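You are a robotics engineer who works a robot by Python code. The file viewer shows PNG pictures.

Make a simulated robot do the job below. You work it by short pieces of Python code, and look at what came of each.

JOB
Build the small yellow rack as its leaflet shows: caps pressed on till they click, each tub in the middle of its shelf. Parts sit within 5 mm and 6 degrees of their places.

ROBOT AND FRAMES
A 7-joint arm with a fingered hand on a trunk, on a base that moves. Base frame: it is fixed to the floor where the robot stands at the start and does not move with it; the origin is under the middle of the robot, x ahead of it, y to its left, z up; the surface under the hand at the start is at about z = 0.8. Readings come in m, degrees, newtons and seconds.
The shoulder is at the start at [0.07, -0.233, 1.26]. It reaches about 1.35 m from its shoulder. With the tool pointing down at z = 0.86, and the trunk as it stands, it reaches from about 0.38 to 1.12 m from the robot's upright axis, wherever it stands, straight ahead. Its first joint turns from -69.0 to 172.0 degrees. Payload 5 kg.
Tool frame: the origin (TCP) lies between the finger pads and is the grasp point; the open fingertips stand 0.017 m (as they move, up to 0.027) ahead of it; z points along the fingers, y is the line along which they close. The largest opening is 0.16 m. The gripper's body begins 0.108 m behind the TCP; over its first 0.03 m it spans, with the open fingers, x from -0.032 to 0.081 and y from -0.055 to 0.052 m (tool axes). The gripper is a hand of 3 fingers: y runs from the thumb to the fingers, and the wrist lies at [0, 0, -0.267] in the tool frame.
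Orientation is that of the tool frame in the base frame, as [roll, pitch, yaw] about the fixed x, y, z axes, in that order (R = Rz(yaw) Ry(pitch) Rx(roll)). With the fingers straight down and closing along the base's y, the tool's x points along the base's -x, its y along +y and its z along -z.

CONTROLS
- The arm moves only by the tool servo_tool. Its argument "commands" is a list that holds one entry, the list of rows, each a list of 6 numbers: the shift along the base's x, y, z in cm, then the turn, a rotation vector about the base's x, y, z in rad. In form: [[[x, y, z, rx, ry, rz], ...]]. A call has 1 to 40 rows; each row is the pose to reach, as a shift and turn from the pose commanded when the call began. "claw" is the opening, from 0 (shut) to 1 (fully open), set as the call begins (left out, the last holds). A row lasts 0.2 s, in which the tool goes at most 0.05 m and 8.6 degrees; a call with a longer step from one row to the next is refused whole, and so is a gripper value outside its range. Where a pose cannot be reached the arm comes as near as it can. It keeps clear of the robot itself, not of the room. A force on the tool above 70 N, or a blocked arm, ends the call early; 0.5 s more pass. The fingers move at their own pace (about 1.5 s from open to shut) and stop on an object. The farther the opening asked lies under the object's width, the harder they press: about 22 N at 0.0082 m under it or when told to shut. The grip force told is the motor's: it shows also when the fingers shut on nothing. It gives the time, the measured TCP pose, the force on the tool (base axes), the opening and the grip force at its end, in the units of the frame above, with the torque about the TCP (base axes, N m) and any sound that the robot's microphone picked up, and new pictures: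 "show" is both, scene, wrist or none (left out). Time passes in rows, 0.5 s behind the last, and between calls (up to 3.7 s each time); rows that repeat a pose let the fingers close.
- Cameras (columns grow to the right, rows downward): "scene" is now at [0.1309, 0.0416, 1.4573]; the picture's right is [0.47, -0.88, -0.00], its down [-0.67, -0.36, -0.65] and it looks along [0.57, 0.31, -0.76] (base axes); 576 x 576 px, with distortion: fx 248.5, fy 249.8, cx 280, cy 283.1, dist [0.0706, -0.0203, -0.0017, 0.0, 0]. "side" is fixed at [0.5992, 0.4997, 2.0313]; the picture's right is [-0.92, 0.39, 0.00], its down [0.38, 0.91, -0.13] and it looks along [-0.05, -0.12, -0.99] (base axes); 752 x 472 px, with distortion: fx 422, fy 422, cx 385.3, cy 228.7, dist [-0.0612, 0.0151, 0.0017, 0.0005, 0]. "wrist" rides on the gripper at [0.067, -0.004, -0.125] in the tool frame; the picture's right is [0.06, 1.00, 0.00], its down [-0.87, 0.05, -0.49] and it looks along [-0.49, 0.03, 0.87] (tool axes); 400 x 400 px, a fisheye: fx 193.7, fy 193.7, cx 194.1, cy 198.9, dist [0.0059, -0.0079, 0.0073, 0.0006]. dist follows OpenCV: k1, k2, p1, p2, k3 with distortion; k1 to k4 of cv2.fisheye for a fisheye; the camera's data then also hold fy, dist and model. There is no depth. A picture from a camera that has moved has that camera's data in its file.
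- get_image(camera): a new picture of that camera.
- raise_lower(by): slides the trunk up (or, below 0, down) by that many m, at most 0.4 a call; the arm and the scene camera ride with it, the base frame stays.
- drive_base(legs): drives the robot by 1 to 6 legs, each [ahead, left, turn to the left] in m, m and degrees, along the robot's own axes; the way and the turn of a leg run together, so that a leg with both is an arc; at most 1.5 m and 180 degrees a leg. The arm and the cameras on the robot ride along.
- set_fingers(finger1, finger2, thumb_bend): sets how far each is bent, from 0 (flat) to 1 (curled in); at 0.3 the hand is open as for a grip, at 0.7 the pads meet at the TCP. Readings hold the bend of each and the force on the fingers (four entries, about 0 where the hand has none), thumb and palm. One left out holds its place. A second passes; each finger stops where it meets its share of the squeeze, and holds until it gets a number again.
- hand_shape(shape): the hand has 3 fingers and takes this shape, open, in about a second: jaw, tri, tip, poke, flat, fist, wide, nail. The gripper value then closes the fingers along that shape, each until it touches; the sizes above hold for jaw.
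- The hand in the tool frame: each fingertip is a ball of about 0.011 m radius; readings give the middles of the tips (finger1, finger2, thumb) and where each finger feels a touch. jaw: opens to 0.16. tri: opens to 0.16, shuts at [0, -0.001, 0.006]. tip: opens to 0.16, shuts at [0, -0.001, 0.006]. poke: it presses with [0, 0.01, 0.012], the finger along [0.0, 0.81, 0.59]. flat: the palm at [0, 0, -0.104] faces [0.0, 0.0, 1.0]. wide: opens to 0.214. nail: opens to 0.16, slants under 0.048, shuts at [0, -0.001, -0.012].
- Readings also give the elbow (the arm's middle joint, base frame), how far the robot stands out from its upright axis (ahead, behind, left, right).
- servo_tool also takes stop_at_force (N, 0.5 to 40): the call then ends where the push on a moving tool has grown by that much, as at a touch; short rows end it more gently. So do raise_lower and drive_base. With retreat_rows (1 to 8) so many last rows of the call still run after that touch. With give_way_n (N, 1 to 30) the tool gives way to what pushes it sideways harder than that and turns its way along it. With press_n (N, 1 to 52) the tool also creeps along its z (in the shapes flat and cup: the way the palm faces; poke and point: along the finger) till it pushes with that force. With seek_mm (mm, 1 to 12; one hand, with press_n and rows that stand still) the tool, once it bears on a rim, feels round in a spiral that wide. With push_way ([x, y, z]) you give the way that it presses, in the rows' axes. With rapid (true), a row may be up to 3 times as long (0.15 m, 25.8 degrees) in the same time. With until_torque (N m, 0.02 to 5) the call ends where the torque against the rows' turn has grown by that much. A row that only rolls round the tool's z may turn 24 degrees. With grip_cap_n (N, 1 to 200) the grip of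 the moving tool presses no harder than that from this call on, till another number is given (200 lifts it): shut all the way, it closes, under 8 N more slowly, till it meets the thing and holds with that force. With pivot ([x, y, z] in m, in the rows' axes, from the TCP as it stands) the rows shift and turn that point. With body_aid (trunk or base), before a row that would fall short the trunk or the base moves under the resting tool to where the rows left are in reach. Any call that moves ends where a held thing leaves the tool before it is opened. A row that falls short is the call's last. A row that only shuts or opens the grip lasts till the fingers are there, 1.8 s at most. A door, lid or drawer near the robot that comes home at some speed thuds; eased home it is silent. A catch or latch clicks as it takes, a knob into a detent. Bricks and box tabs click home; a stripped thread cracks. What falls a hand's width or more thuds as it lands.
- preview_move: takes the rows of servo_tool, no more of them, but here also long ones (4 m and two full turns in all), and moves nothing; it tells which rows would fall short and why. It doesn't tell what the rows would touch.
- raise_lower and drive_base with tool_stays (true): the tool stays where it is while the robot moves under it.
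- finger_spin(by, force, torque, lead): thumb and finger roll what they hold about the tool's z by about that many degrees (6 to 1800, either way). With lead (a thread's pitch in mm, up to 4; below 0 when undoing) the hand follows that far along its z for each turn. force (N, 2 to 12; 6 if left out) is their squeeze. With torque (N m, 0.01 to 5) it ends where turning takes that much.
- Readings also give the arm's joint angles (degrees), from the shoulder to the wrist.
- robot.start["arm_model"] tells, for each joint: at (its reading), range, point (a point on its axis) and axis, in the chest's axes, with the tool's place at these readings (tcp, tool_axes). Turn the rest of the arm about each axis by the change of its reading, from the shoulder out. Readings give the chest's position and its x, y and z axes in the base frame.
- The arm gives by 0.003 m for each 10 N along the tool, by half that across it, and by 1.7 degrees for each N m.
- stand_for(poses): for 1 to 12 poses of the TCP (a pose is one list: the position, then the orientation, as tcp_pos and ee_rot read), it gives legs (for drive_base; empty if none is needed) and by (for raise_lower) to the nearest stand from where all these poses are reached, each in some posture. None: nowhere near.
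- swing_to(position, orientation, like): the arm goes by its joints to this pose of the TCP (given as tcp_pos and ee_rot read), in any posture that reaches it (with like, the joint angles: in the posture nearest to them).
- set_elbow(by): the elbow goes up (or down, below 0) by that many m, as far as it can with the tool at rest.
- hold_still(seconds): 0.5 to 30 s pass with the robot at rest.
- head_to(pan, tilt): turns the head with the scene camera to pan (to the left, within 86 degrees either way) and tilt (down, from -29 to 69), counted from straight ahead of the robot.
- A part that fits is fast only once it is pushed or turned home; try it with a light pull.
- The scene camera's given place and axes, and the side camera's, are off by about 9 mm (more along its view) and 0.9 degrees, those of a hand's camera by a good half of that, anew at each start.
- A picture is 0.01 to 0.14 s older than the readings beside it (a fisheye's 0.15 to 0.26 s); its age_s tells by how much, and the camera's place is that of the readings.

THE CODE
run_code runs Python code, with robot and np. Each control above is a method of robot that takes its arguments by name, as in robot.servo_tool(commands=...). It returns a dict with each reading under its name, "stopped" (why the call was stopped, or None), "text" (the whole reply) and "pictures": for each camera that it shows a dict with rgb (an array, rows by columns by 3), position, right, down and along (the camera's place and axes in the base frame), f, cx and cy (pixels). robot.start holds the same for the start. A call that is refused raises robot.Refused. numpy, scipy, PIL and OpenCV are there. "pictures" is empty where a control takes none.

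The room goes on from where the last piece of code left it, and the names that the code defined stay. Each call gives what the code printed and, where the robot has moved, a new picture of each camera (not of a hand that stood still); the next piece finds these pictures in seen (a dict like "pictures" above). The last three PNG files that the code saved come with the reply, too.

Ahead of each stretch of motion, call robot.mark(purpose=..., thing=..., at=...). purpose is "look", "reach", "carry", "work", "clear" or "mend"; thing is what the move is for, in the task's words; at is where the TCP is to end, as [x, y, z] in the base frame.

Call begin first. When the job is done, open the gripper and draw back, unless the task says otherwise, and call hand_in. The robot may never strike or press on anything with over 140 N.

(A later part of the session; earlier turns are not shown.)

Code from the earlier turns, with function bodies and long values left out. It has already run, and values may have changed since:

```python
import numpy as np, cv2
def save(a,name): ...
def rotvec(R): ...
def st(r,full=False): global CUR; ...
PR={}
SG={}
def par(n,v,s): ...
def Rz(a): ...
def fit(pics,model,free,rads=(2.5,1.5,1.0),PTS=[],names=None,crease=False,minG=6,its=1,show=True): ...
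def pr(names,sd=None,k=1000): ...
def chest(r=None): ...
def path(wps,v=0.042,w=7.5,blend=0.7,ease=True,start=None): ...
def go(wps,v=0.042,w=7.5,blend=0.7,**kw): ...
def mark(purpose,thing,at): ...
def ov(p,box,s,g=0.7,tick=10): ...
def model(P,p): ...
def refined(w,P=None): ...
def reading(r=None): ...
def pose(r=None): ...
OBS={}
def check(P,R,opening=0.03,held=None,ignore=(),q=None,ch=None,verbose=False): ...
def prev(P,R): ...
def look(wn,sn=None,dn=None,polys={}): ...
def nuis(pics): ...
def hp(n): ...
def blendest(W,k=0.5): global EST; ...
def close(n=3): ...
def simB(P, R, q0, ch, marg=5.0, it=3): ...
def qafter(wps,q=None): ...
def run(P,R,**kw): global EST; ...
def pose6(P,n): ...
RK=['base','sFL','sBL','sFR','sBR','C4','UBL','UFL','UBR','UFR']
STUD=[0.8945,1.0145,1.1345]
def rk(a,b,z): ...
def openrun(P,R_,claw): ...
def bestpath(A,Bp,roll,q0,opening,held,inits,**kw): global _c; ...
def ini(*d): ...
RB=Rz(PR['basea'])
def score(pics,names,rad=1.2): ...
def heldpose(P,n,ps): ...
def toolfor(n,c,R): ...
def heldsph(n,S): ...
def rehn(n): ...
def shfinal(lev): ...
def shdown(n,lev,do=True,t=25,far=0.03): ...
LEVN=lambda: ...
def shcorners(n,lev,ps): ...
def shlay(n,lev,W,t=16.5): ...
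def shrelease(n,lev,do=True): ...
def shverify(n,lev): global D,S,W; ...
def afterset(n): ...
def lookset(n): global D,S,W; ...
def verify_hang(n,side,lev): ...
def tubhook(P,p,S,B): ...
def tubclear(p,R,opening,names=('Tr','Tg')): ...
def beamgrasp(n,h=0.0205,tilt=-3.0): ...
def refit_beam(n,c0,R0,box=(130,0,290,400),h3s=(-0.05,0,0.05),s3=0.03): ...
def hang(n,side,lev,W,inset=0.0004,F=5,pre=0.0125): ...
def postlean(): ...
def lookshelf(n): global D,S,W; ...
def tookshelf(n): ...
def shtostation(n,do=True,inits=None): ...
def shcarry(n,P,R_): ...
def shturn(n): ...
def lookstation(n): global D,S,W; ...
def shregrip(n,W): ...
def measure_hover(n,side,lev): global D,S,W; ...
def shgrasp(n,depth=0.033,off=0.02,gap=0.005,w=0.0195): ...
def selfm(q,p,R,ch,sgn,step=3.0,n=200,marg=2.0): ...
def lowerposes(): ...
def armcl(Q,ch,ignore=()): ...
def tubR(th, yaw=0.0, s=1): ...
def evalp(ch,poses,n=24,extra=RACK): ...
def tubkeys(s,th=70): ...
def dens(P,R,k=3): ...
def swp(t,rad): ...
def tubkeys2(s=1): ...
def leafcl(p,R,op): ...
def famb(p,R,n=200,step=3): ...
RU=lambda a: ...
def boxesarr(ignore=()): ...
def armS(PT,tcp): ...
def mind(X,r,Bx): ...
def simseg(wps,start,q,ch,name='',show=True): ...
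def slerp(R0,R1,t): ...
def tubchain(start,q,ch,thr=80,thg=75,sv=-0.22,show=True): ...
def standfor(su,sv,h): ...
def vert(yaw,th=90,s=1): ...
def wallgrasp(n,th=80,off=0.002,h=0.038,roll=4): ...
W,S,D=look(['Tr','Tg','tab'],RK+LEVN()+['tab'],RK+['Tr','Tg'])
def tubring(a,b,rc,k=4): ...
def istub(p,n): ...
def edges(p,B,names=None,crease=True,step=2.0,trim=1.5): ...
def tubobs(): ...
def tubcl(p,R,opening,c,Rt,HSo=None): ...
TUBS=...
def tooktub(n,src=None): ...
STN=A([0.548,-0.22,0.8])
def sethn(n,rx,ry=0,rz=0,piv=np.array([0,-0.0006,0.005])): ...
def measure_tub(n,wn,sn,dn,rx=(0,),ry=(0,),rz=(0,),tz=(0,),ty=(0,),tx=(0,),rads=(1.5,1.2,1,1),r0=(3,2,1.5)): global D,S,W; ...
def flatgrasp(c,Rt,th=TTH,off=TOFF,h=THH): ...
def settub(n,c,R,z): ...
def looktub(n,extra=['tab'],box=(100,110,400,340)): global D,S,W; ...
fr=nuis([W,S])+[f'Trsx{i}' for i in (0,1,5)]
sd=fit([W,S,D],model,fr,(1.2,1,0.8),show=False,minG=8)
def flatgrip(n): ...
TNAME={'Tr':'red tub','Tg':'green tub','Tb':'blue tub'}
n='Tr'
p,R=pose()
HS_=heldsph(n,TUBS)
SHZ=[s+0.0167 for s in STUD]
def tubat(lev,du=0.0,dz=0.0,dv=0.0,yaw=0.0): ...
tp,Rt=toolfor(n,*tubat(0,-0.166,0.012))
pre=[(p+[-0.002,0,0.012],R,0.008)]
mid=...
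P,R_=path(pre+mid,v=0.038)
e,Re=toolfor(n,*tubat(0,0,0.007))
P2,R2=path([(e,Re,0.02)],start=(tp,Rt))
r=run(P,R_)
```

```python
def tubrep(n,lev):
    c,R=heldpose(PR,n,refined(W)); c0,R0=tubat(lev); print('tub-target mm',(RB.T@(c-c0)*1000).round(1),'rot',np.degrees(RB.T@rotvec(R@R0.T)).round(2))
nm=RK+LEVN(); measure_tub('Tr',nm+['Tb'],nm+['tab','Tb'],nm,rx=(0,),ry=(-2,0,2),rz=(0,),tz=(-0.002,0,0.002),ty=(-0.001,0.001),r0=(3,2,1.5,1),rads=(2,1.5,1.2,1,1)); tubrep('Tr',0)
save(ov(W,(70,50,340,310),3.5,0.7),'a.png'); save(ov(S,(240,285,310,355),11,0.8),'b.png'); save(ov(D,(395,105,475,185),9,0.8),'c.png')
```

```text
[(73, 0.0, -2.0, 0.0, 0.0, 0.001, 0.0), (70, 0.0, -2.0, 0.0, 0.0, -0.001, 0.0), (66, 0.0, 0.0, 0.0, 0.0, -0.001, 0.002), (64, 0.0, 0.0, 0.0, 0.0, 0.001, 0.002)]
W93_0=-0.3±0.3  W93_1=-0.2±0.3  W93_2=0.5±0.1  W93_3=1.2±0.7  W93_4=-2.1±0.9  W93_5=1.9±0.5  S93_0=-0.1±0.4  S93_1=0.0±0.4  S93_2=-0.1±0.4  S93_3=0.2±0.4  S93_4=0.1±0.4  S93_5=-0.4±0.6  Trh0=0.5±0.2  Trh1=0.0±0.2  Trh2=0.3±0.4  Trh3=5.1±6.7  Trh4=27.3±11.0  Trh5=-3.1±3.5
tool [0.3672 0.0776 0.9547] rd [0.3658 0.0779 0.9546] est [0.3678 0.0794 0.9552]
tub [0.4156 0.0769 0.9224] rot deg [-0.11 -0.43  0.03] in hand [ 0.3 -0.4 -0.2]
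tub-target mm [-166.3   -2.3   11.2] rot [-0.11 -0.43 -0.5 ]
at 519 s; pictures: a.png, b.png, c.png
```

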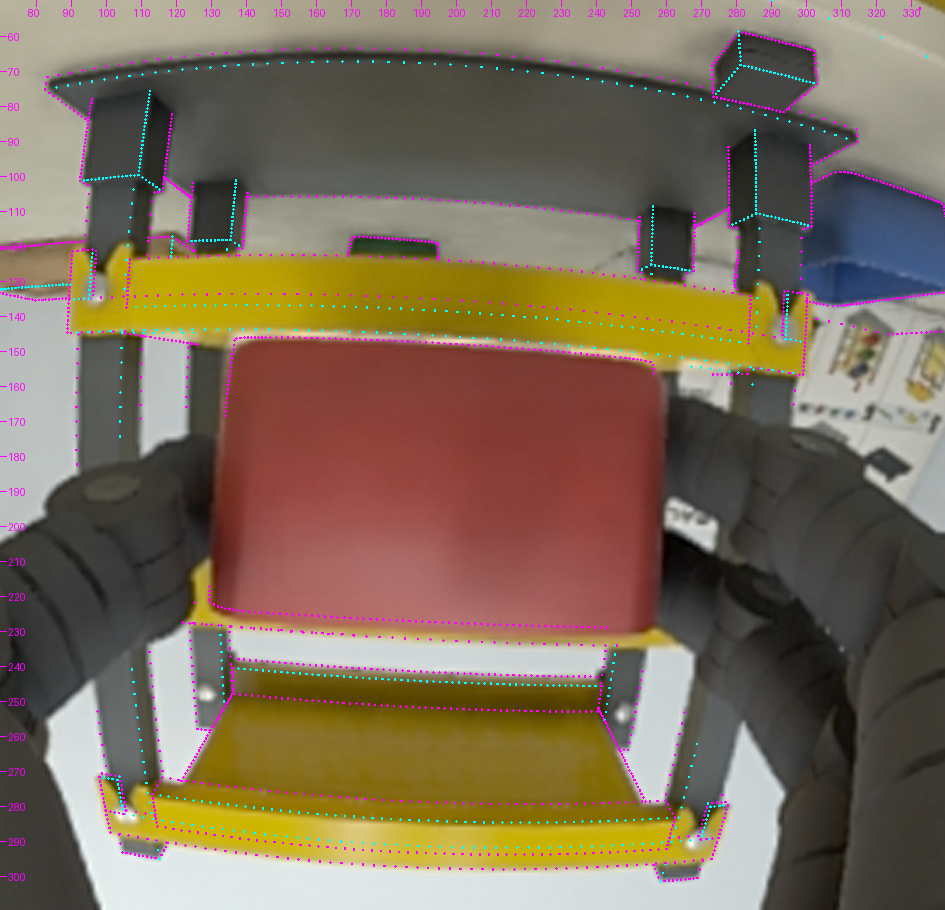

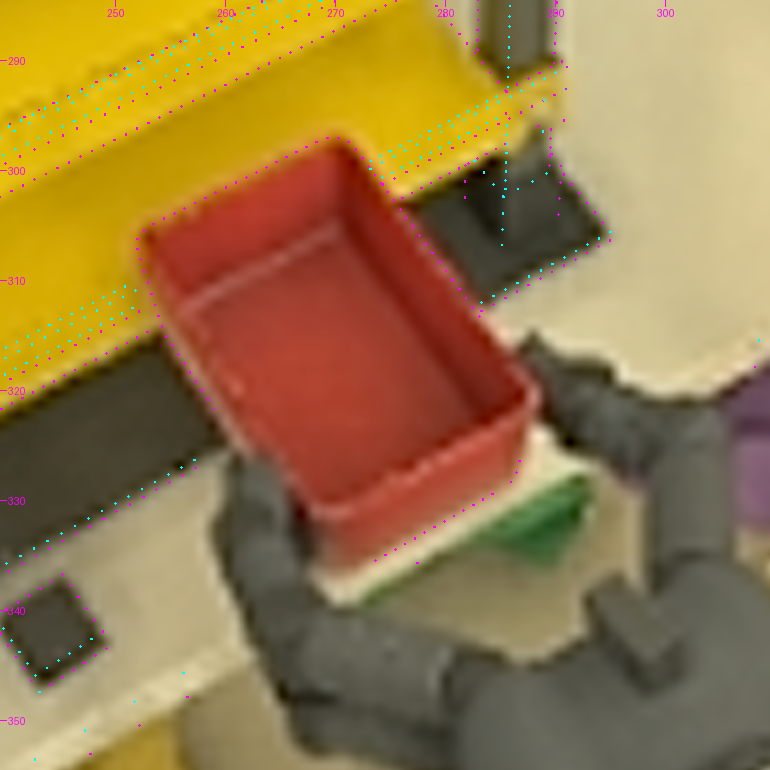

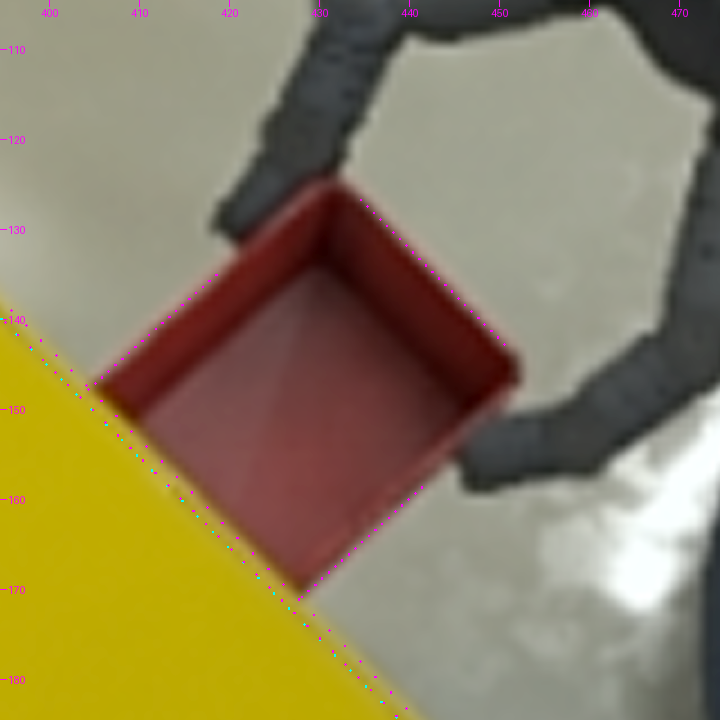

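```python
blendest(W,0.9); rehn(n); HS_=heldsph(n,TUBS); e,Re=toolfor(n,*tubat(0,0,0.006)); m,_=toolfor(n,*tubat(0,-0.05,0.009))
P,R_=path([(m,Re,0.028),(e,Re,0.016)]); check(P,R_,0.078,HS_)
if prev(P,R_): mark('carry','red tub',e-[0,0,0.006]); r=run(P,R_); print(r['touch'],r['finger forces'])
```

```text
rows 10 ik True margin (3, 5) qend [ 32.  52. -95. 115.  63. -40. -51.] elbow [ 0.09 -0.32  1.22]
   [(('held', 'sSh1'), (0.006, 9)), (('held', 'hB1'), (0.007, 7)), (('hand', 'hB6'), (0.009, 9)), (('hand', 'sSh1'), (0.011, 9)), (('held', 'hB2'), (0.012, 9)), (('hand', 'hB1'), (0.013, 6)), (('hand', 'sSh2'), (0.03, 9))]
every row is in reach
t 521.3 tcpT [0.5312 0.0823 0.9498] rot [179.1, 71.6, -159.4] F [-0.1 -0.5 -0.5] M [0.01 0.02 0.04] w 0.0759 g 22.2 q [23.6, 52.4, -83.3, 116.4, 58.5, -37.8, -54.2] chz 1.5361 stopped None
[[0.0153, 0.0392, 0.0056], [-0.0161, 0.041, 0.0058], [-0.0003, -0.042, 0.0048]] [10.6, 10.3, 0.0, 0.1, 21.0, 0.1]
at 521 s; pictures: scene, wrist, side
```

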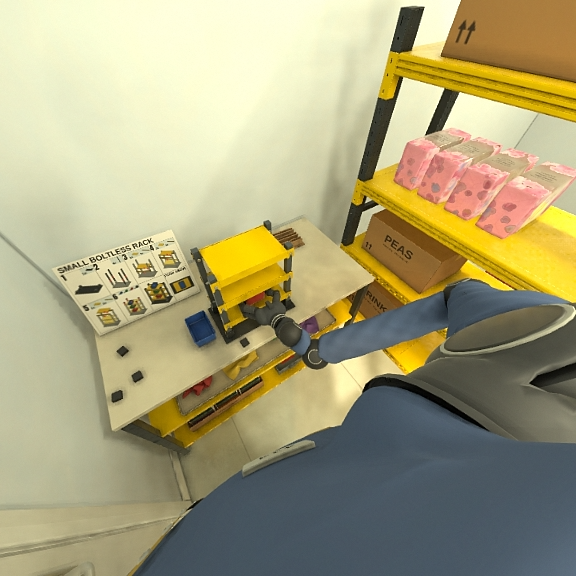

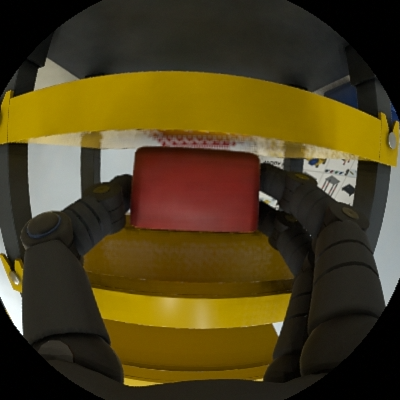

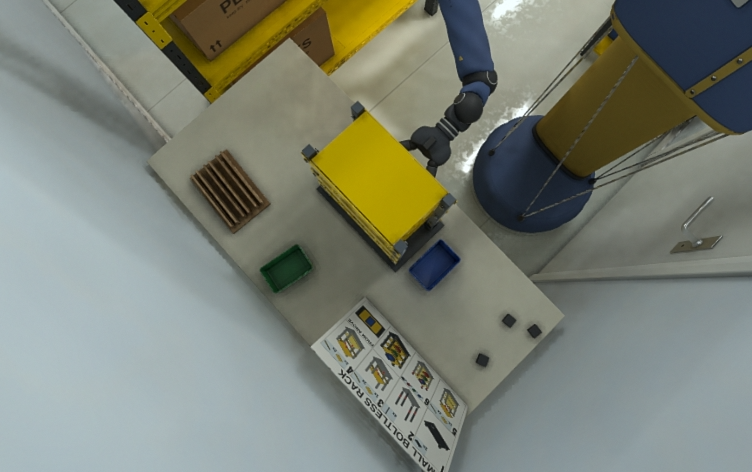

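```python
def measure_in(n,lev):
    global W,S,D
    nm=RK+LEVN(); W,S,D=look(nm,nm+['tab'],nm)
    for i in range(3): SG[f"{W['id']}_{i}"]=(0,0.002)
    for i in range(3,6): SG[f"{W['id']}_{i}"]=(0,0.003)
    sethn(n,0)
    for i in range(3): SG[f'{n}h{i}']=(0,0.0007); SG[f'{n}h{i+3}']=(0,0.008)
    fit([W,S],model,nuis([W,S]),(4,3,2,1.5,1),show=False,minG=8); W['names']=W['names']+['H']; S['names']=S['names']+['H']
    fr=nuis([W,S])+hp(n); sd=fit([W,S],model,fr,(1.5,1,1),show=False,minG=8); pr(fr,sd); print('tool',refined(W)[0].round(4),'rd',reading()[0].round(4),'est',pose()[0].round(4)); tubrep(n,lev)
    save(ov(W,(0,30,400,370),2.8,0.7),'a.png')
measure_in('Tr',0)
```

```text
W94_0=-0.9±0.5  W94_1=0.2±0.2  W94_2=0.5±0.1  W94_3=5.9±1.0  W94_4=-2.2±1.5  W94_5=2.2±1.0  S94_0=-0.0±0.4  S94_1=-0.0±0.4  S94_2=-0.1±0.4  S94_3=0.2±0.4  S94_4=0.3±0.4  S94_5=-0.6±0.6  Trh0=0.1±0.2  Trh1=-0.5±0.2  Trh2=-0.3±0.6  Trh3=-0.2±7.8  Trh4=0.4±7.8  Trh5=0.4±3.6
tool [0.5341 0.0816 0.9505] rd [0.5312 0.0823 0.9498] est [0.5337 0.0809 0.9498]
tub-target mm [-0.   0.3  6.5] rot [ 0.2   0.26 -0.11]
at 521 s; pictures: a.png
```

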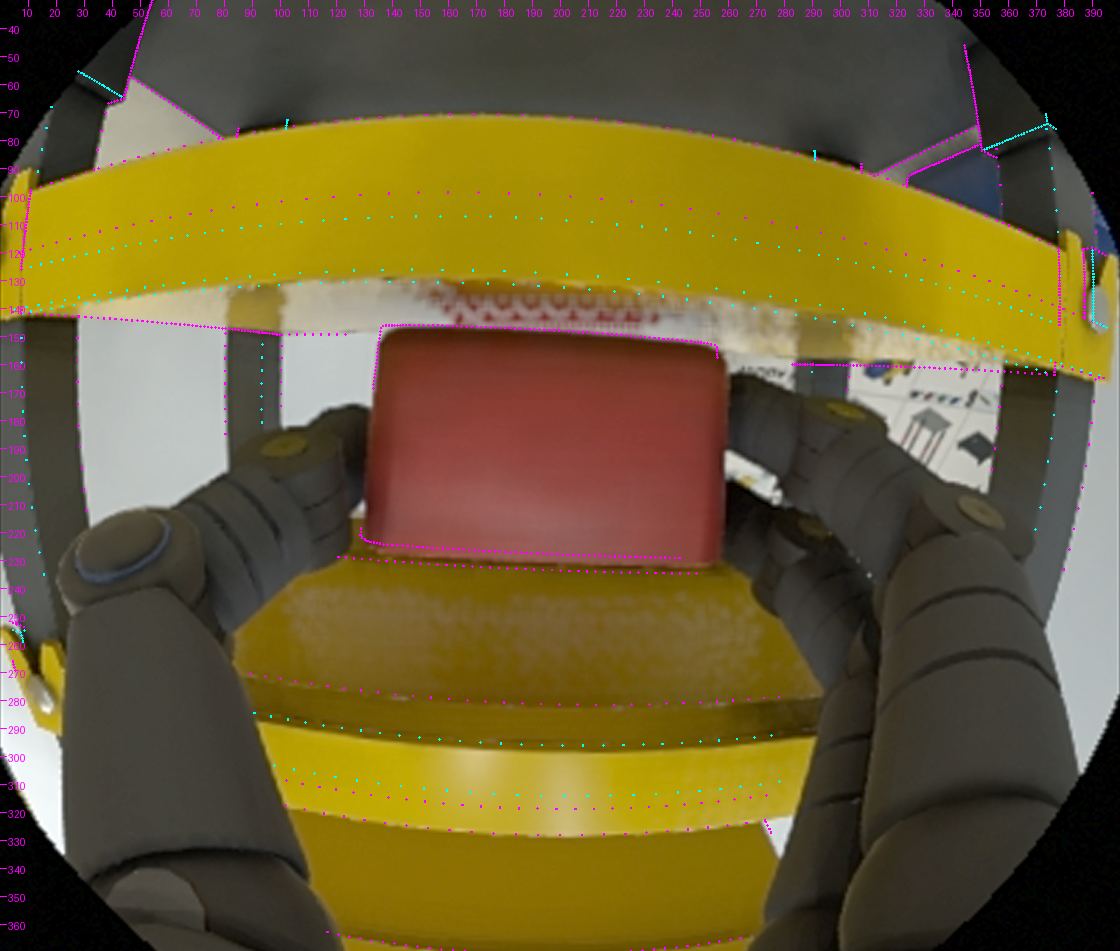

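```python
p,R=pose(); r=go([(p-[0,0,0.0085],R)],v=0.003,blend=0,stop_at_force=3); print(((reading()[0]-p)*1000).round(1),r['touch'],r['finger forces'])
```

```text
t 522.6 tcpT [0.5324 0.0813 0.9444] rot [179.3, 71.8, -159.2] F [-0.6  0.4  0.4] M [-0.05 -0.05  0.  ] w 0.076 g 22.3 q [23.4, 52.1, -83.2, 115.5, 58.3, -37.3, -53.9] chz 1.5361 stopped stopped in row 3: the force on the tool changed by as much as was asked; the commanded pose now lies on the row's line, as far along as the tool got
[-1.3  0.4 -5.4] [[0.0141, 0.0396, 0.0058], [-0.0171, 0.0415, 0.0058], [-0.0006, -0.0423, 0.0044]] [10.6, 10.7, 0.0, 0.0, 21.4, 0.1]
at 523 s; pictures: scene, wrist, side
```

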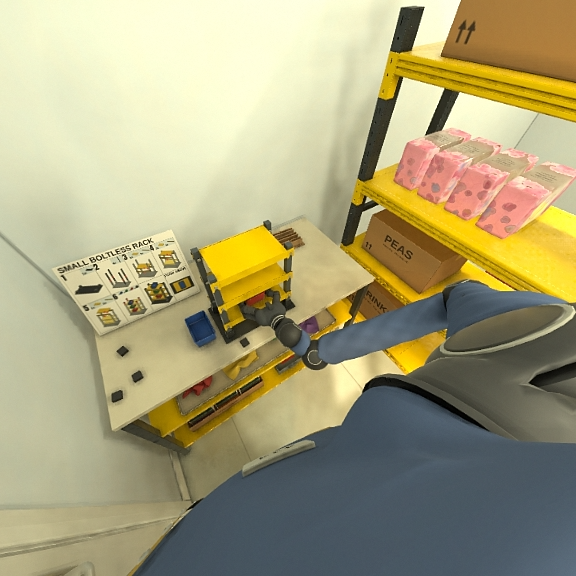

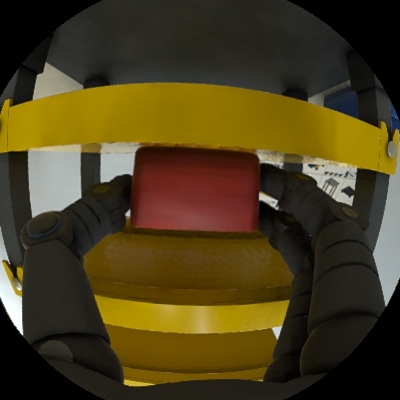

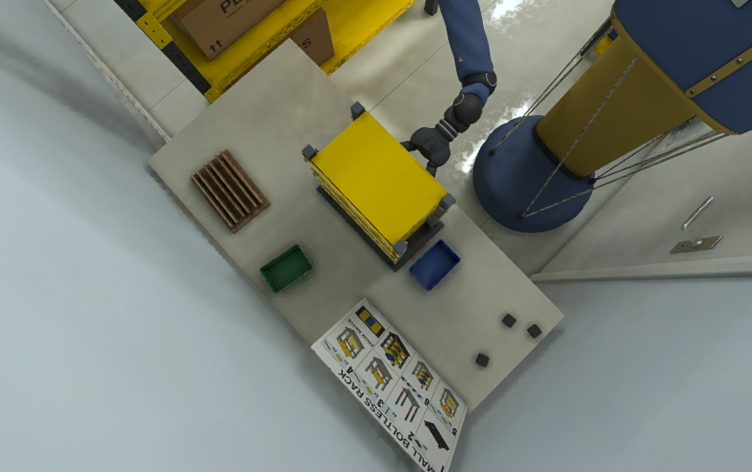

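```python
def tubrelease(n,lev,back=0.09,dv=0.0,R1=None):
    p,R=pose(); c,Rs=tubat(lev); out=-RB[:,0]
    P,R_=path([(p+out*0.035+[0,0,0.004],R,0.018),(p+out*back+[0,dv,0.008],R if R1 is None else R1,0.03)]); print([tubcl(a,b,0.102,c,Rs) for a,b in zip(P,R_)]); check(P,R_,0.102)
    if prev(P,R_): mark('clear',TNAME[n],P[-1]); r=openrun(P,R_,0.66); settub(n,c,Rs,SHZ[lev]); return r
r=tubrelease('Tr',0)
```

```text
[0.0101, 0.0101, 0.0158, 0.0349, 0.0543, 0.0596]
rows 6 ik True margin (16, 5) qend [ 17.  54. -86. 122.  68. -33. -62.] elbow [ 0.   -0.32  1.19]
   [(('hand', 'sSh1'), (0.006, 0)), (('hand', 'hB1'), (0.008, 1)), (('hand', 'hB6'), (0.015, 0)), (('hand', 'sSh2'), (0.037, 0)), (('hand', 'UFR'), (0.044, 0)), (('hand', 'UFL'), (0.045, 0))]
every row is in reach
t 525.6 tcpT [0.4445 0.0822 0.9534] rot [179.0, 71.5, -159.4] F [0.2 0.  0.1] M [-0.   -0.01  0.01] w 0.1039 g 0.1 q [16.7, 54.2, -85.2, 122.6, 67.8, -33.3, -62.5] chz 1.5383 stopped None
at 526 s; pictures: scene, wrist, side
```

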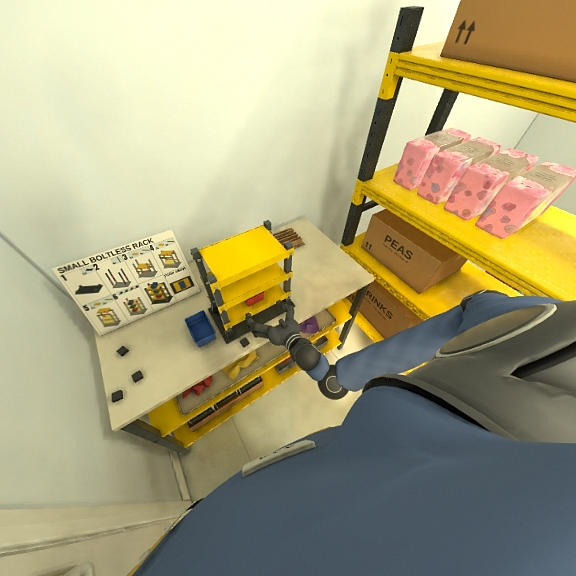

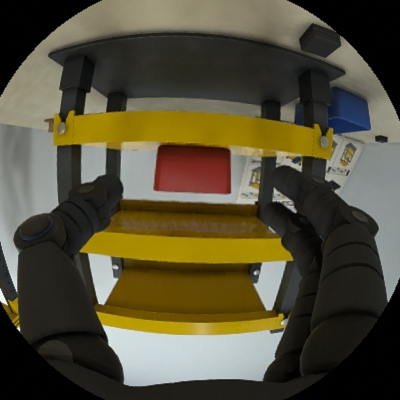

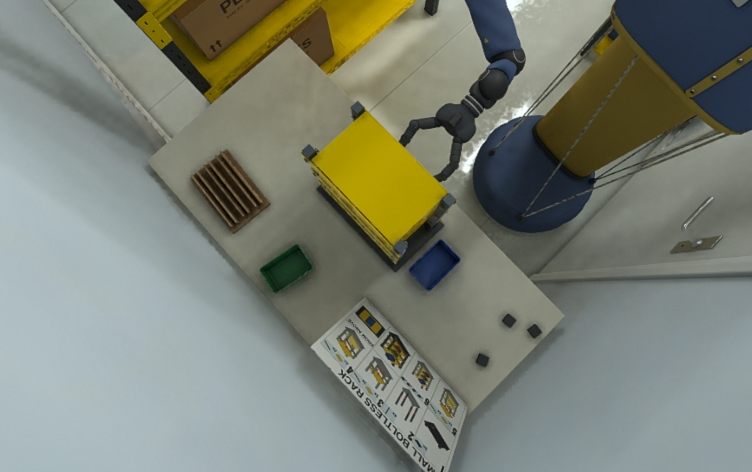

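```python
def tubverify(n,lev,box=(120,110,280,230),sbox=(230,275,290,325)):
    looktub(n,box=box); c,R=pose6(PR,n+'s'); c0,R0=tubat(lev); print('offset mm',(RB.T@(c-c0)*1000).round(1),'yaw',np.degrees(rotvec(R@R0.T))[2].round(2))
    save(ov(W,box,6,0.7),'a.png'); save(ov(S,sbox,12,0.8),'b.png')
tubverify('Tr',0)
```

```text
W95_0=-0.0±0.2  W95_1=-1.2±0.2  W95_2=-0.0±0.1  W95_3=3.2±0.6  W95_4=-2.2±0.8  W95_5=2.3±0.6  S95_0=-0.1±0.4  S95_1=0.0±0.4  S95_2=-0.1±0.4  S95_3=0.2±0.4  S95_4=0.2±0.4  S95_5=-0.6±0.6  Trsx0=577.5±0.5  Trsx1=82.2±1.0  Trsx5=-3.4±22.1
tool [0.4454 0.0819 0.9521] rd [0.4445 0.0822 0.9534] est [0.4424 0.0805 0.9524] [ 0.19  0.03 -0.07]
offset mm [-4.4  1.5  0. ] yaw -0.19
at 526 s; pictures: a.png, b.png
```

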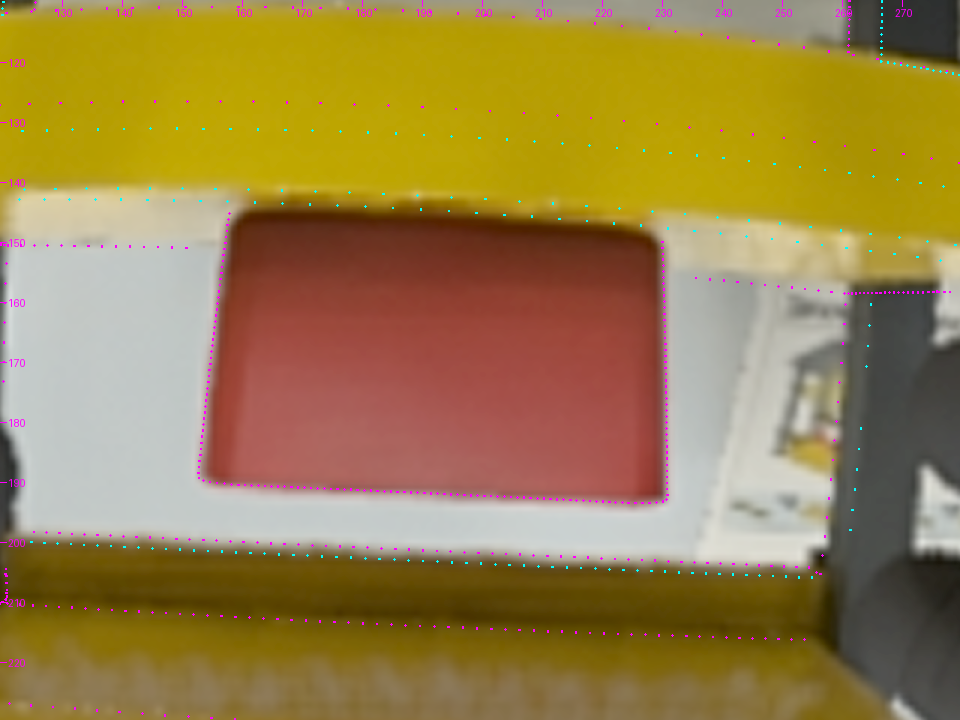

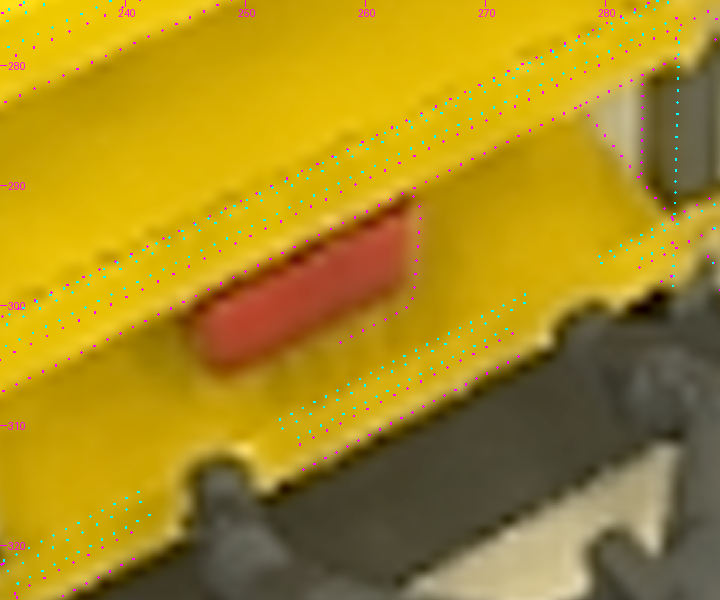

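```python
S['mask'][285:312,240:270]=0
fr=['Trsx0','Trsx1']; SG['Trsx0']=(0.5819,0.01); SG['Trsx1']=(0.0807,0.01); PR['Trsx0']=0.5819; PR['Trsx1']=0.0807; PR['Trsx5']=0
sd=fit([S],model,fr,(1.5,1,1),names=['Tr'],show=False,minG=8); pr(fr,sd); save(ov(S,(235,280,275,315),20,0.8),'b.png')
sv={k:(PR[k],SG[k]) for k in ('tL','tW','tH')}
SG['tH']=(0.049,0.002); SG['tW']=(0.084,0.001)
fr=['Trsx0','Trsx1','tH','tW']; sd=fit([W,S],model,fr,(2,1.5,1,1),names=['Tr'],show=False,minG=8); pr(fr,sd); save(ov(W,(140,130,245,205),9,0.7),'a.png')
```

```text
Trsx0=583.4±2.1  Trsx1=83.0±2.4
Trsx0=580.6±1.8  Trsx1=82.4±0.1  tH=49.1±0.3  tW=85.0±0.8
at 526 s; pictures: b.png, a.png
```

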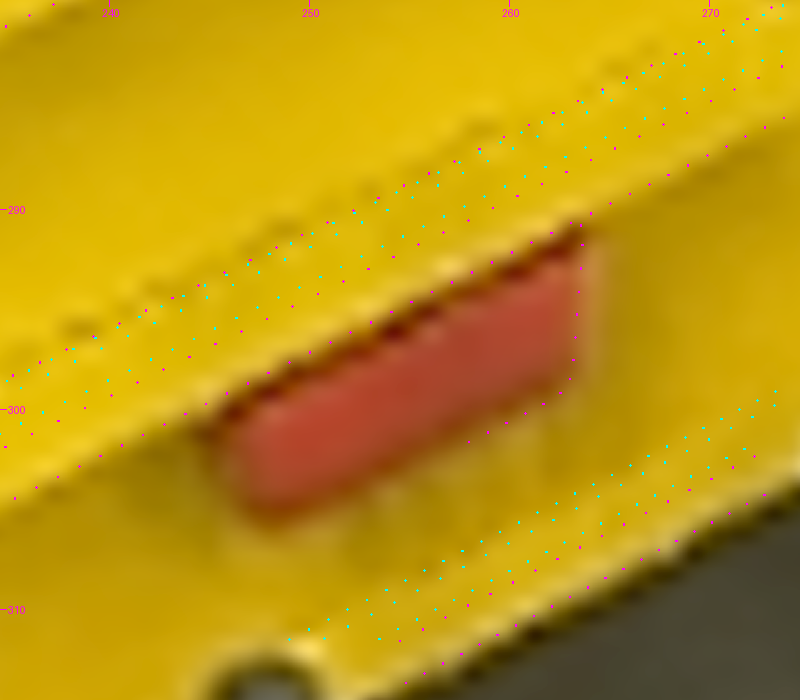

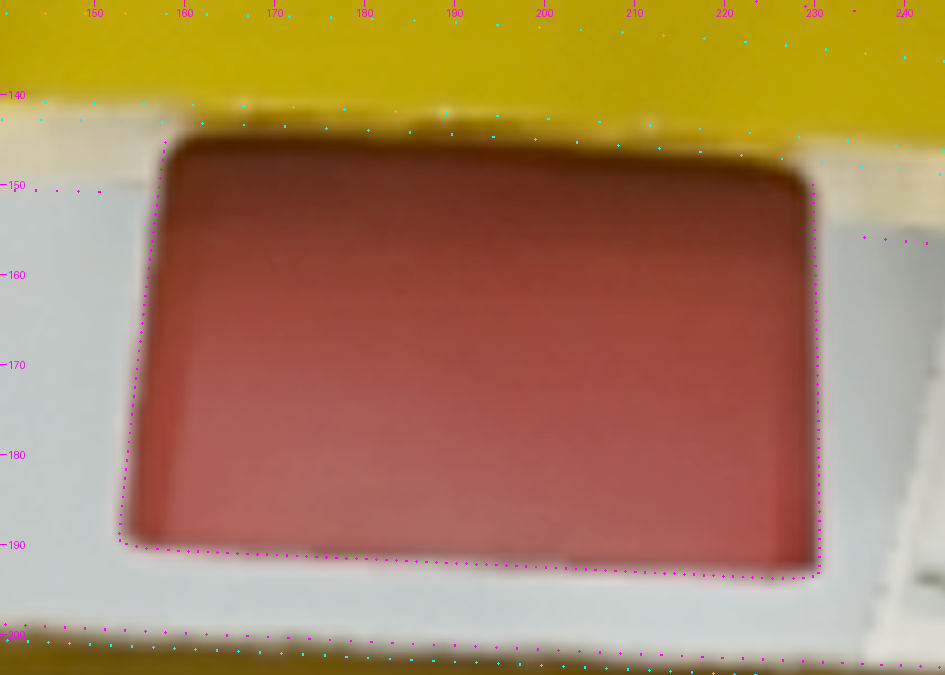

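```python
par('tH',0.0489,0.0003); par('tW',0.0843,0.0003); tubobs(); blendest(W,0.8); p,R=pose()
def widegrasp(c,Rt,th=80,off=0.025,h=0.036):
    yaw=np.arctan2(Rt[1,0],Rt[0,0]); return c+Rz(yaw)@[-off,0.0007,h],tubR(th,yaw)
g,Rg=widegrasp(*pose6(PR,'Tg')); hv=g-Rg[:,2]*0.044; B_=(g-Rg[:,2]*0.07,Rg); print(g,tubcl(g,Rg,0.104,*pose6(PR,'Tg')))
mid=bestpath((p,R),B_,lambda t:slerp(R,Rg,t),np.array(CUR['joint angles']),0.104,None,[ini([-0.2,-0.3,0.02],[0.0,-0.55,0.05],[0.15,-0.25,0.06])],iters=45,n=90,m=30,want=0.035,sp=0.05,sr=0.15,jm=10,ignore=('Tg',))
P,R_=path(mid+[(hv,Rg,0.02)],v=0.046); check(P,R_,0.104); prev(P,R_); print(P.round(3)[::2])
```

```text
[0.8732 0.0405 0.836 ] 0.0115
costs [2.12]
rows 22 ik True margin (17, 5) qend [ 68.  20. -80.  40. -66. -18.  19.] elbow [ 0.41 -0.06  1.34]
   [(('hand', 'Tg'), (0.016, 21)), (('hand', 'UFR'), (0.032, 6)), (('hand', 'UBR'), (0.034, 13)), (('hand', 'hB1'), (0.035, 6)), (('arm', 'UBR'), (0.036, 15)), (('arm', 'hB5'), (0.037, 15)), (('hand', 'hB3'), (0.038, 15))]
every row is in reach
[[ 0.442  0.074  0.951]
 [ 0.424 -0.001  0.94 ]
 [ 0.424 -0.089  0.928]
 [ 0.463 -0.166  0.921]
 [ 0.539 -0.208  0.917]
 [ 0.628 -0.213  0.914]
 [ 0.713 -0.188  0.911]
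 [ 0.788 -0.14   0.908]
 [ 0.841 -0.07   0.906]
 [ 0.861  0.014  0.904]
 [ 0.865  0.042  0.883]]
at 526 s; pictures: scene, wrist, side
```

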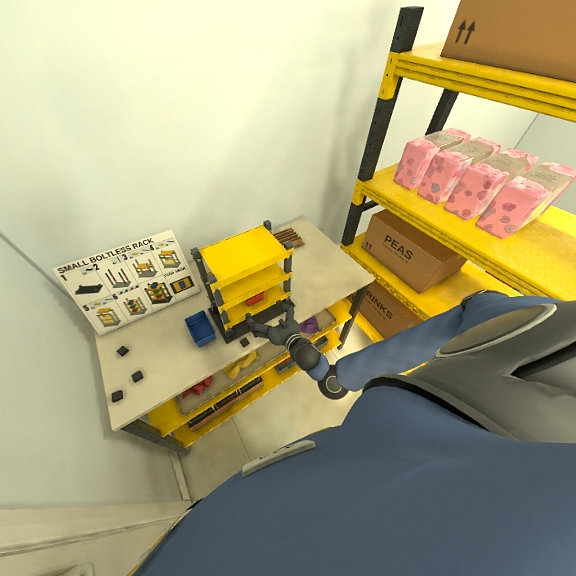

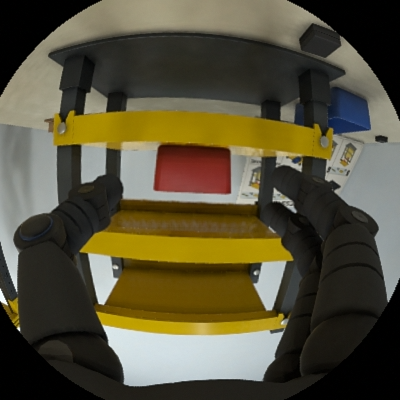

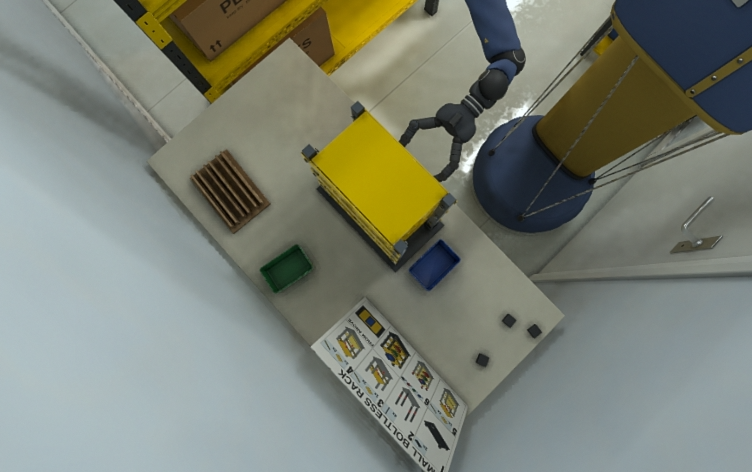

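```python
q0=np.array(CUR['joint angles']); ch=chest(); P2,R2=path([(g,Rg,0.012)],start=(hv,Rg)); PA=np.vstack([P,P2]); RA=np.concatenate([R_,R2]); nm_,Bx=boxesarr()
def armmin(PA,RA,q):
    Q,E,PT=simB(PA[None],RA[None],q,ch,marg=2,it=6); X,r=armS(PT[0],PA); dd=mind(X,r,Bx); k=np.unravel_index(dd.argmin(),dd.shape); return Q[0,-1].round(0),round(dd.min(),3),nm_[k[1]],k[0],E.max().round(4)
for sg in (1,-1):
    for q in selfm(q0,*reading(),ch,sg)[:10:3]: print(q.round(0),*armmin(PA,RA,q))
```

```text
[ 17.  54. -85. 123.  68. -33. -62.] [ 67.  16. -81.  30. -62. -16.  14.] 0.031 hB5 27 0.0
[ 22.  54. -92. 122.  71. -35. -61.] [ 68.  16. -87.  31. -61. -11.  18.] 0.035 hB5 27 0.0
[ 27.  54. -98. 122.  74. -36. -60.] [ 70.  16. -94.  32. -59.  -6.  22.] 0.036 UBR 15 0.0
[  32.   53. -105.  121.   77.  -37.  -60.] [  72.   16. -101.   33.  -58.   -1.   26.] 0.036 UBR 15 0.0
[ 17.  54. -85. 123.  68. -33. -62.] [ 67.  16. -81.  30. -62. -16.  14.] 0.031 hB5 27 0.0
[ 12.  54. -79. 122.  64. -33. -63.] [ 66.  16. -75.  29. -62. -20.  11.] 0.026 hB5 27 0.0
[  7.  53. -72. 122.  61. -32. -64.] [ 64.  16. -70.  29. -63. -24.   8.] 0.022 hB5 27 0.0
[  2.  52. -66. 123.  57. -31. -65.] [ 63.  16. -65.  29. -63. -28.   5.] 0.016 UBR 27 0.0
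at 526 s; pictures: none, as the robot has not moved
```

```python
GR=dict(th=82,off=0.018); g,Rg=widegrasp(*pose6(PR,'Tg'),**GR); hv=g-Rg[:,2]*0.044; B_=(g-Rg[:,2]*0.07,Rg)
mid=bestpath((p,R),B_,lambda t:slerp(R,Rg,t),q0,0.104,None,[ini([-0.2,-0.3,0.02],[0.0,-0.55,0.05],[0.15,-0.25,0.06])],iters=45,n=90,m=30,want=0.04,sp=0.05,sr=0.15,jm=10,ignore=('Tg',))
P,R_=path(mid+[(hv,Rg,0.02)],v=0.044); check(P,R_,0.104); P2,R2=path([(g,Rg,0.012)],start=(hv,Rg)); a=armmin(np.vstack([P,P2]),np.concatenate([R_,R2]),q0); print(a)
if prev(P,R_) and a[1]>0.03: mark('reach','green tub',g); r=run(P,R_)
```

```text
costs [2.17]
rows 23 ik True margin (16, 5) qend [ 70.  16. -82.  31. -67. -14.  16.] elbow [ 0.42 -0.03  1.35]
   [(('hand', 'Tg'), (0.017, 22)), (('hand', 'UFR'), (0.039, 6)), (('hand', 'UBR'), (0.04, 16)), (('hand', 'hB1'), (0.041, 7)), (('hand', 'hB3'), (0.041, 16)), (('hand', 'stand'), (0.042, 15)), (('arm', 'UBR'), (0.044, 16))]
(array([ 69.,  10., -84.,  17., -63., -10.,   9.]), np.float64(0.042), 'hB5', np.int64(28), np.float64(0.0))
every row is in reach
t 531.3 tcpT [0.8713 0.0392 0.8795] rot [180.0, 7.9, -167.1] F [ 0.4  0.5 -0.4] M [0.01 0.04 0.01] w 0.1038 g 0.0 q [69.8, 18.9, -81.4, 36.8, -67.5, -15.5, 18.3] chz 1.5361 stopped None
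   reading-est [-0.0028 -0.0012 -0.0001] 0.59
at 531 s; pictures: scene, wrist, side
```

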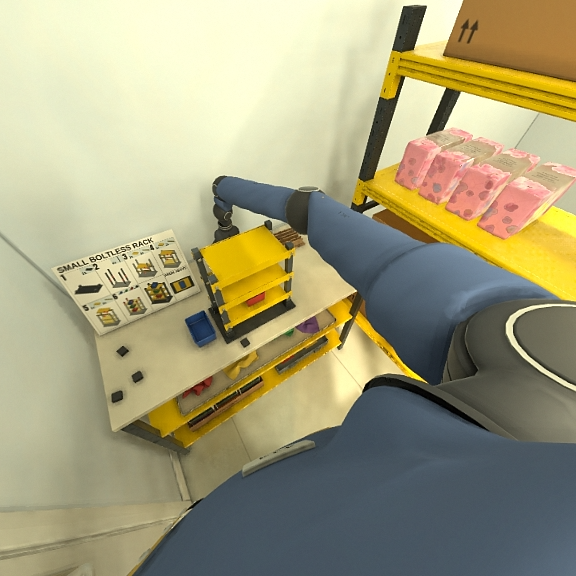

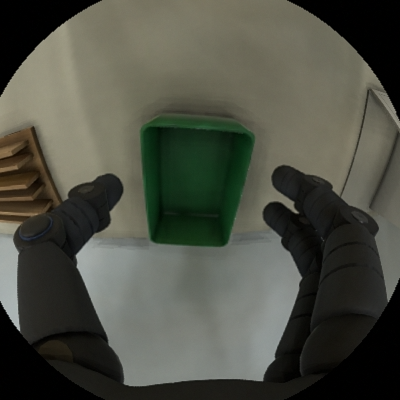

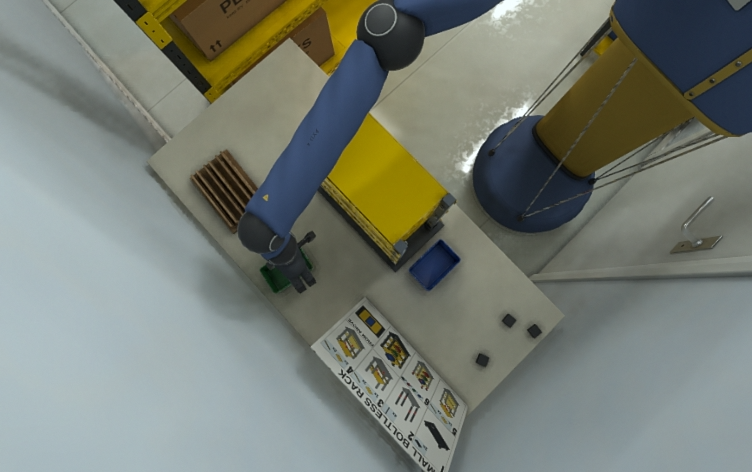

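```python
def lookhover(n,names,box=(110,90,290,270)):
    global W,S,D
    W,S,D=look([n]+names,RK+LEVN()+['tab'],RK+[n]); w=W['id']
    for i in range(3): SG[f'{w}_{i}']=(0,0.002)
    sc=[]
    for a in np.arange(-0.003,0.0031,0.0015):
        for b in np.arange(-0.003,0.0031,0.0015):
            for c_ in np.arange(-0.003,0.0031,0.0015):
                PR[w+'_0'],PR[w+'_1'],PR[w+'_2']=a,b,c_; sc.append((round(score([W],[n],1.2)),a,b,c_))
    sc.sort(reverse=True); print(np.round(sc[:3],4)); PR[w+'_0'],PR[w+'_1'],PR[w+'_2']=sc[0][1:]
    fr=nuis([W]); sd=fit([W],model,fr,(1.5,1.2,1),show=False,minG=8); pr(fr,sd); print('tool',refined(W)[0].round(4),'rd',reading()[0].round(4),'est',pose()[0].round(4)); save(ov(W,box,5,0.7),'a.png')
lookhover('Tg',['tab'])
if np.linalg.norm(refined(W)[0]-pose()[0])<0.005:
    blendest(W,0.8); P,R_=path([(g-Rg[:,2]*0.015,Rg,0.016),(g,Rg,0.009)])
    if prev(P,R_): mark('reach','green tub',g); r=run(P,R_,claw=0.62); r=close(1); print(r['fingertips'],r['wrist_force'])
```

```text
[[91.      0.      0.0015  0.0015]
 [89.      0.      0.0015  0.    ]
 [78.      0.      0.003   0.003 ]]
W96_0=0.1±0.3  W96_1=1.9±0.3  W96_2=1.3±0.3  W96_3=-0.4±1.4  W96_4=0.3±1.4  W96_5=-0.6±1.4
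tool [0.8743 0.0404 0.8792] rd [0.8713 0.0392 0.8795] est [0.8741 0.0404 0.8796]
every row is in reach
t 533.0 tcpT [0.8796 0.0375 0.8363] rot [-179.9, 8.2, -167.5] F [ 0.3 -0.2 -0.5] M [-0.05  0.01 -0.03] w 0.0974 g 0.0 q [68.3, 14.4, -82.6, 26.5, -63.3, -13.0, 13.2] chz 1.5361 stopped None
t 534.5 tcpT [0.88   0.0378 0.8361] rot [-179.9, 8.2, -167.5] F [-0.2 -0.5  0.1] M [-0.   -0.03  0.  ] w 0.0764 g 21.8 q [68.3, 14.4, -82.6, 26.6, -63.3, -13.1, 13.3] chz 1.5361 stopped None
   mean force [-0.02, 0.06, 0.1]
  touch [[0.0161, 0.0414, 0.0058], [-0.0153, 0.0413, 0.0062], [0.0006, -0.0411, 0.004]] [10.0, 10.0, 0.0, 0.1, 20.0, 0.0]
[[0.0151, 0.048, 0.0061], [-0.0154, 0.0491, 0.0062], [-0.0005, -0.0513, 0.0047]] [0.0, -0.5, 0.1]
at 535 s; pictures: scene, wrist, side, a.png
```

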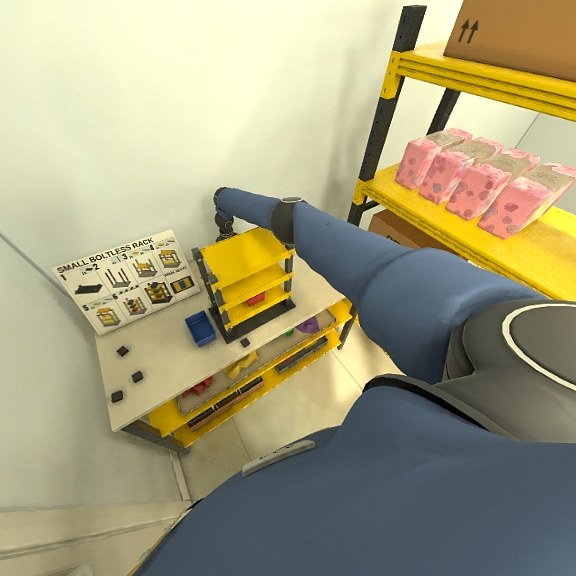

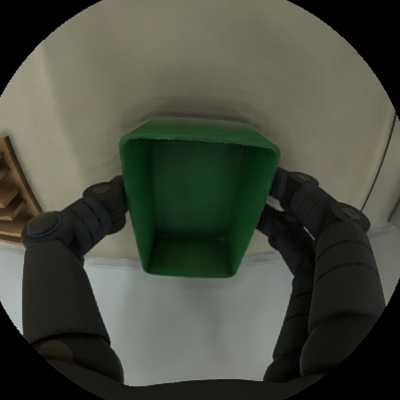

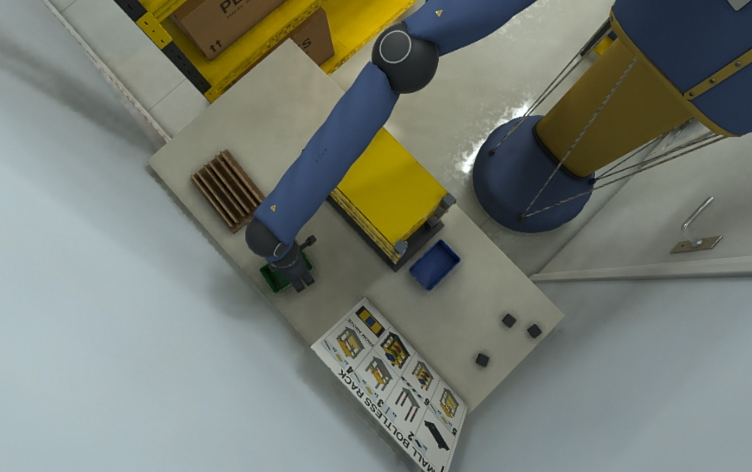

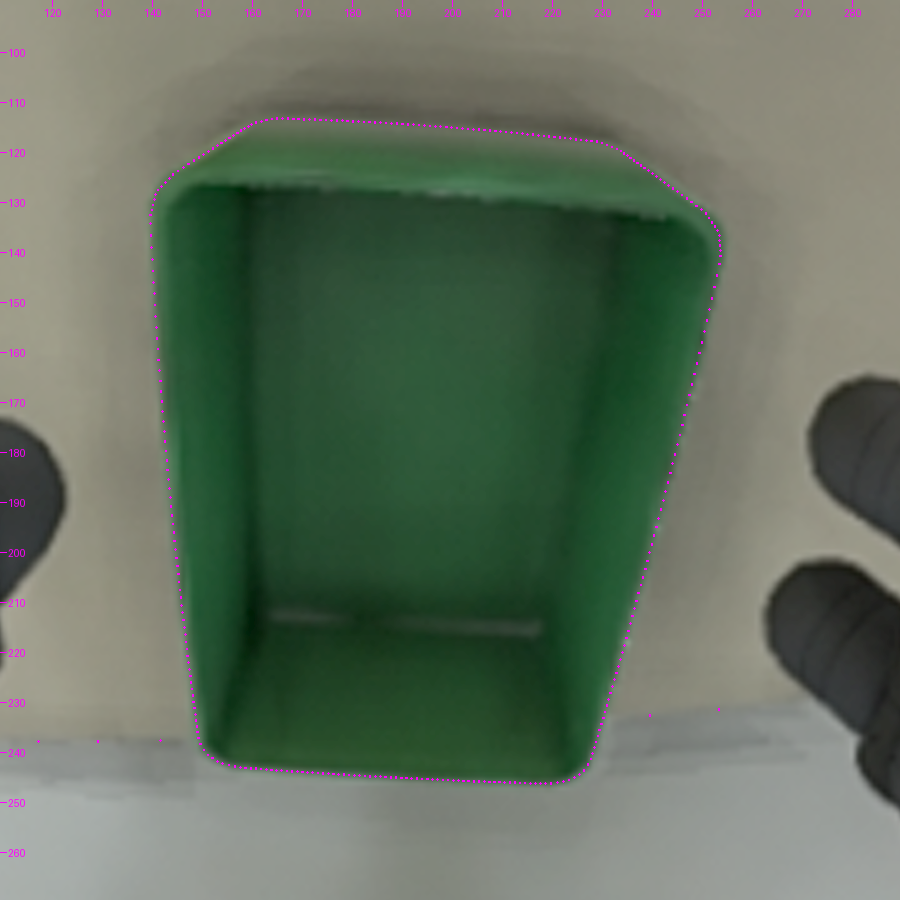

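```python
n='Tg'; tooktub(n); p,R=pose(); HS_=heldsph(n,TUBS); tp,Rt=toolfor(n,STN,np.eye(3)); print(tp)
pre=[(p+[-0.002,0,0.012],R,0.008),(p+[-0.01,-0.01,0.04],R,0.02)]
mid=bestpath(pre[1][:2],(tp+[0.012,0,0.04],Rt),lambda t:slerp(R,Rt,t),qafter(pre),0.078,HS_,[ini([0.03,-0.06,0.06],[0.1,-0.08,0.06],[0.06,-0.05,0.04])],iters=35,n=80,m=24,want=0.036,sp=0.03,sr=0.05)
P,R_=path(pre+mid+[(tp+[0,0,0.008],Rt,0.016)],v=0.04); check(P[3:],R_[3:],0.078,HS_); print(P.round(3)[::2]); a=armmin(P,R_,np.array(CUR['joint angles'])); print(a)
if prev(P,R_) and a[1]>0.028:
    mark('carry','green tub',tp); r=run(P,R_); r=go([(tp-[0,0,0.004],Rt)],v=0.003,blend=0,stop_at_force=2.5); print('rest',((reading()[0]-tp)*1000).round(1),r['touch'])
```

```text
[ 0.53   -0.2193  0.836 ]
costs [1.03]
rows 16 ik True margin (15, 5) qend [ 53.  64. -80.  90. -59. -18.  17.] elbow [ 0.12 -0.38  1.37]
   [(('held', 'table'), (0.008, 15)), (('hand', 'table'), (0.025, 15)), (('hand', 'UBR'), (0.034, 4)), (('held', 'stand'), (0.036, 5)), (('hand', 'hB3'), (0.037, 4)), (('hand', 'hB2'), (0.047, 8)), (('arm', 'UBR'), (0.054, 0))]
[[ 0.88   0.039  0.838]
 [ 0.876  0.036  0.856]
 [ 0.861 -0.001  0.888]
 [ 0.831 -0.07   0.907]
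 [ 0.785 -0.134  0.914]
 [ 0.721 -0.179  0.912]
 [ 0.647 -0.202  0.903]
 [ 0.572 -0.214  0.885]
 [ 0.535 -0.219  0.858]
 [ 0.53  -0.219  0.844]]
(array([ 53.,  63., -80.,  89., -59., -18.,  17.]), np.float64(0.043), 'hB5', np.int64(0), np.float64(0.0))
every row is in reach
t 539.4 tcpT [ 0.5275 -0.2198  0.8442] rot [-179.8, 8.0, -159.4] F [0.  0.  0.1] M [-0.04 -0.01  0.  ] w 0.0763 g 22.4 q [54.0, 64.2, -80.5, 90.9, -58.5, -18.3, 17.6] chz 1.5359 stopped None
t 540.9 tcpT [ 0.5281 -0.2197  0.8364] rot [-179.7, 8.0, -159.4] F [0.1 0.4 0.2] M [-0.03 -0.01 -0.01] w 0.076 g 21.6 q [53.4, 63.8, -80.6, 90.1, -57.7, -18.4, 17.1] chz 1.5359 stopped stopped in row 4: the force on the tool changed by as much as was asked; the commanded pose now lies on the row's line, as far along as the tool got
rest [-1.9 -0.4  0.4] [[0.0152, 0.04, 0.0064], [-0.0149, 0.0405, 0.0056], [0.0002, -0.0421, 0.0037]]
at 541 s; pictures: scene, wrist, side
```

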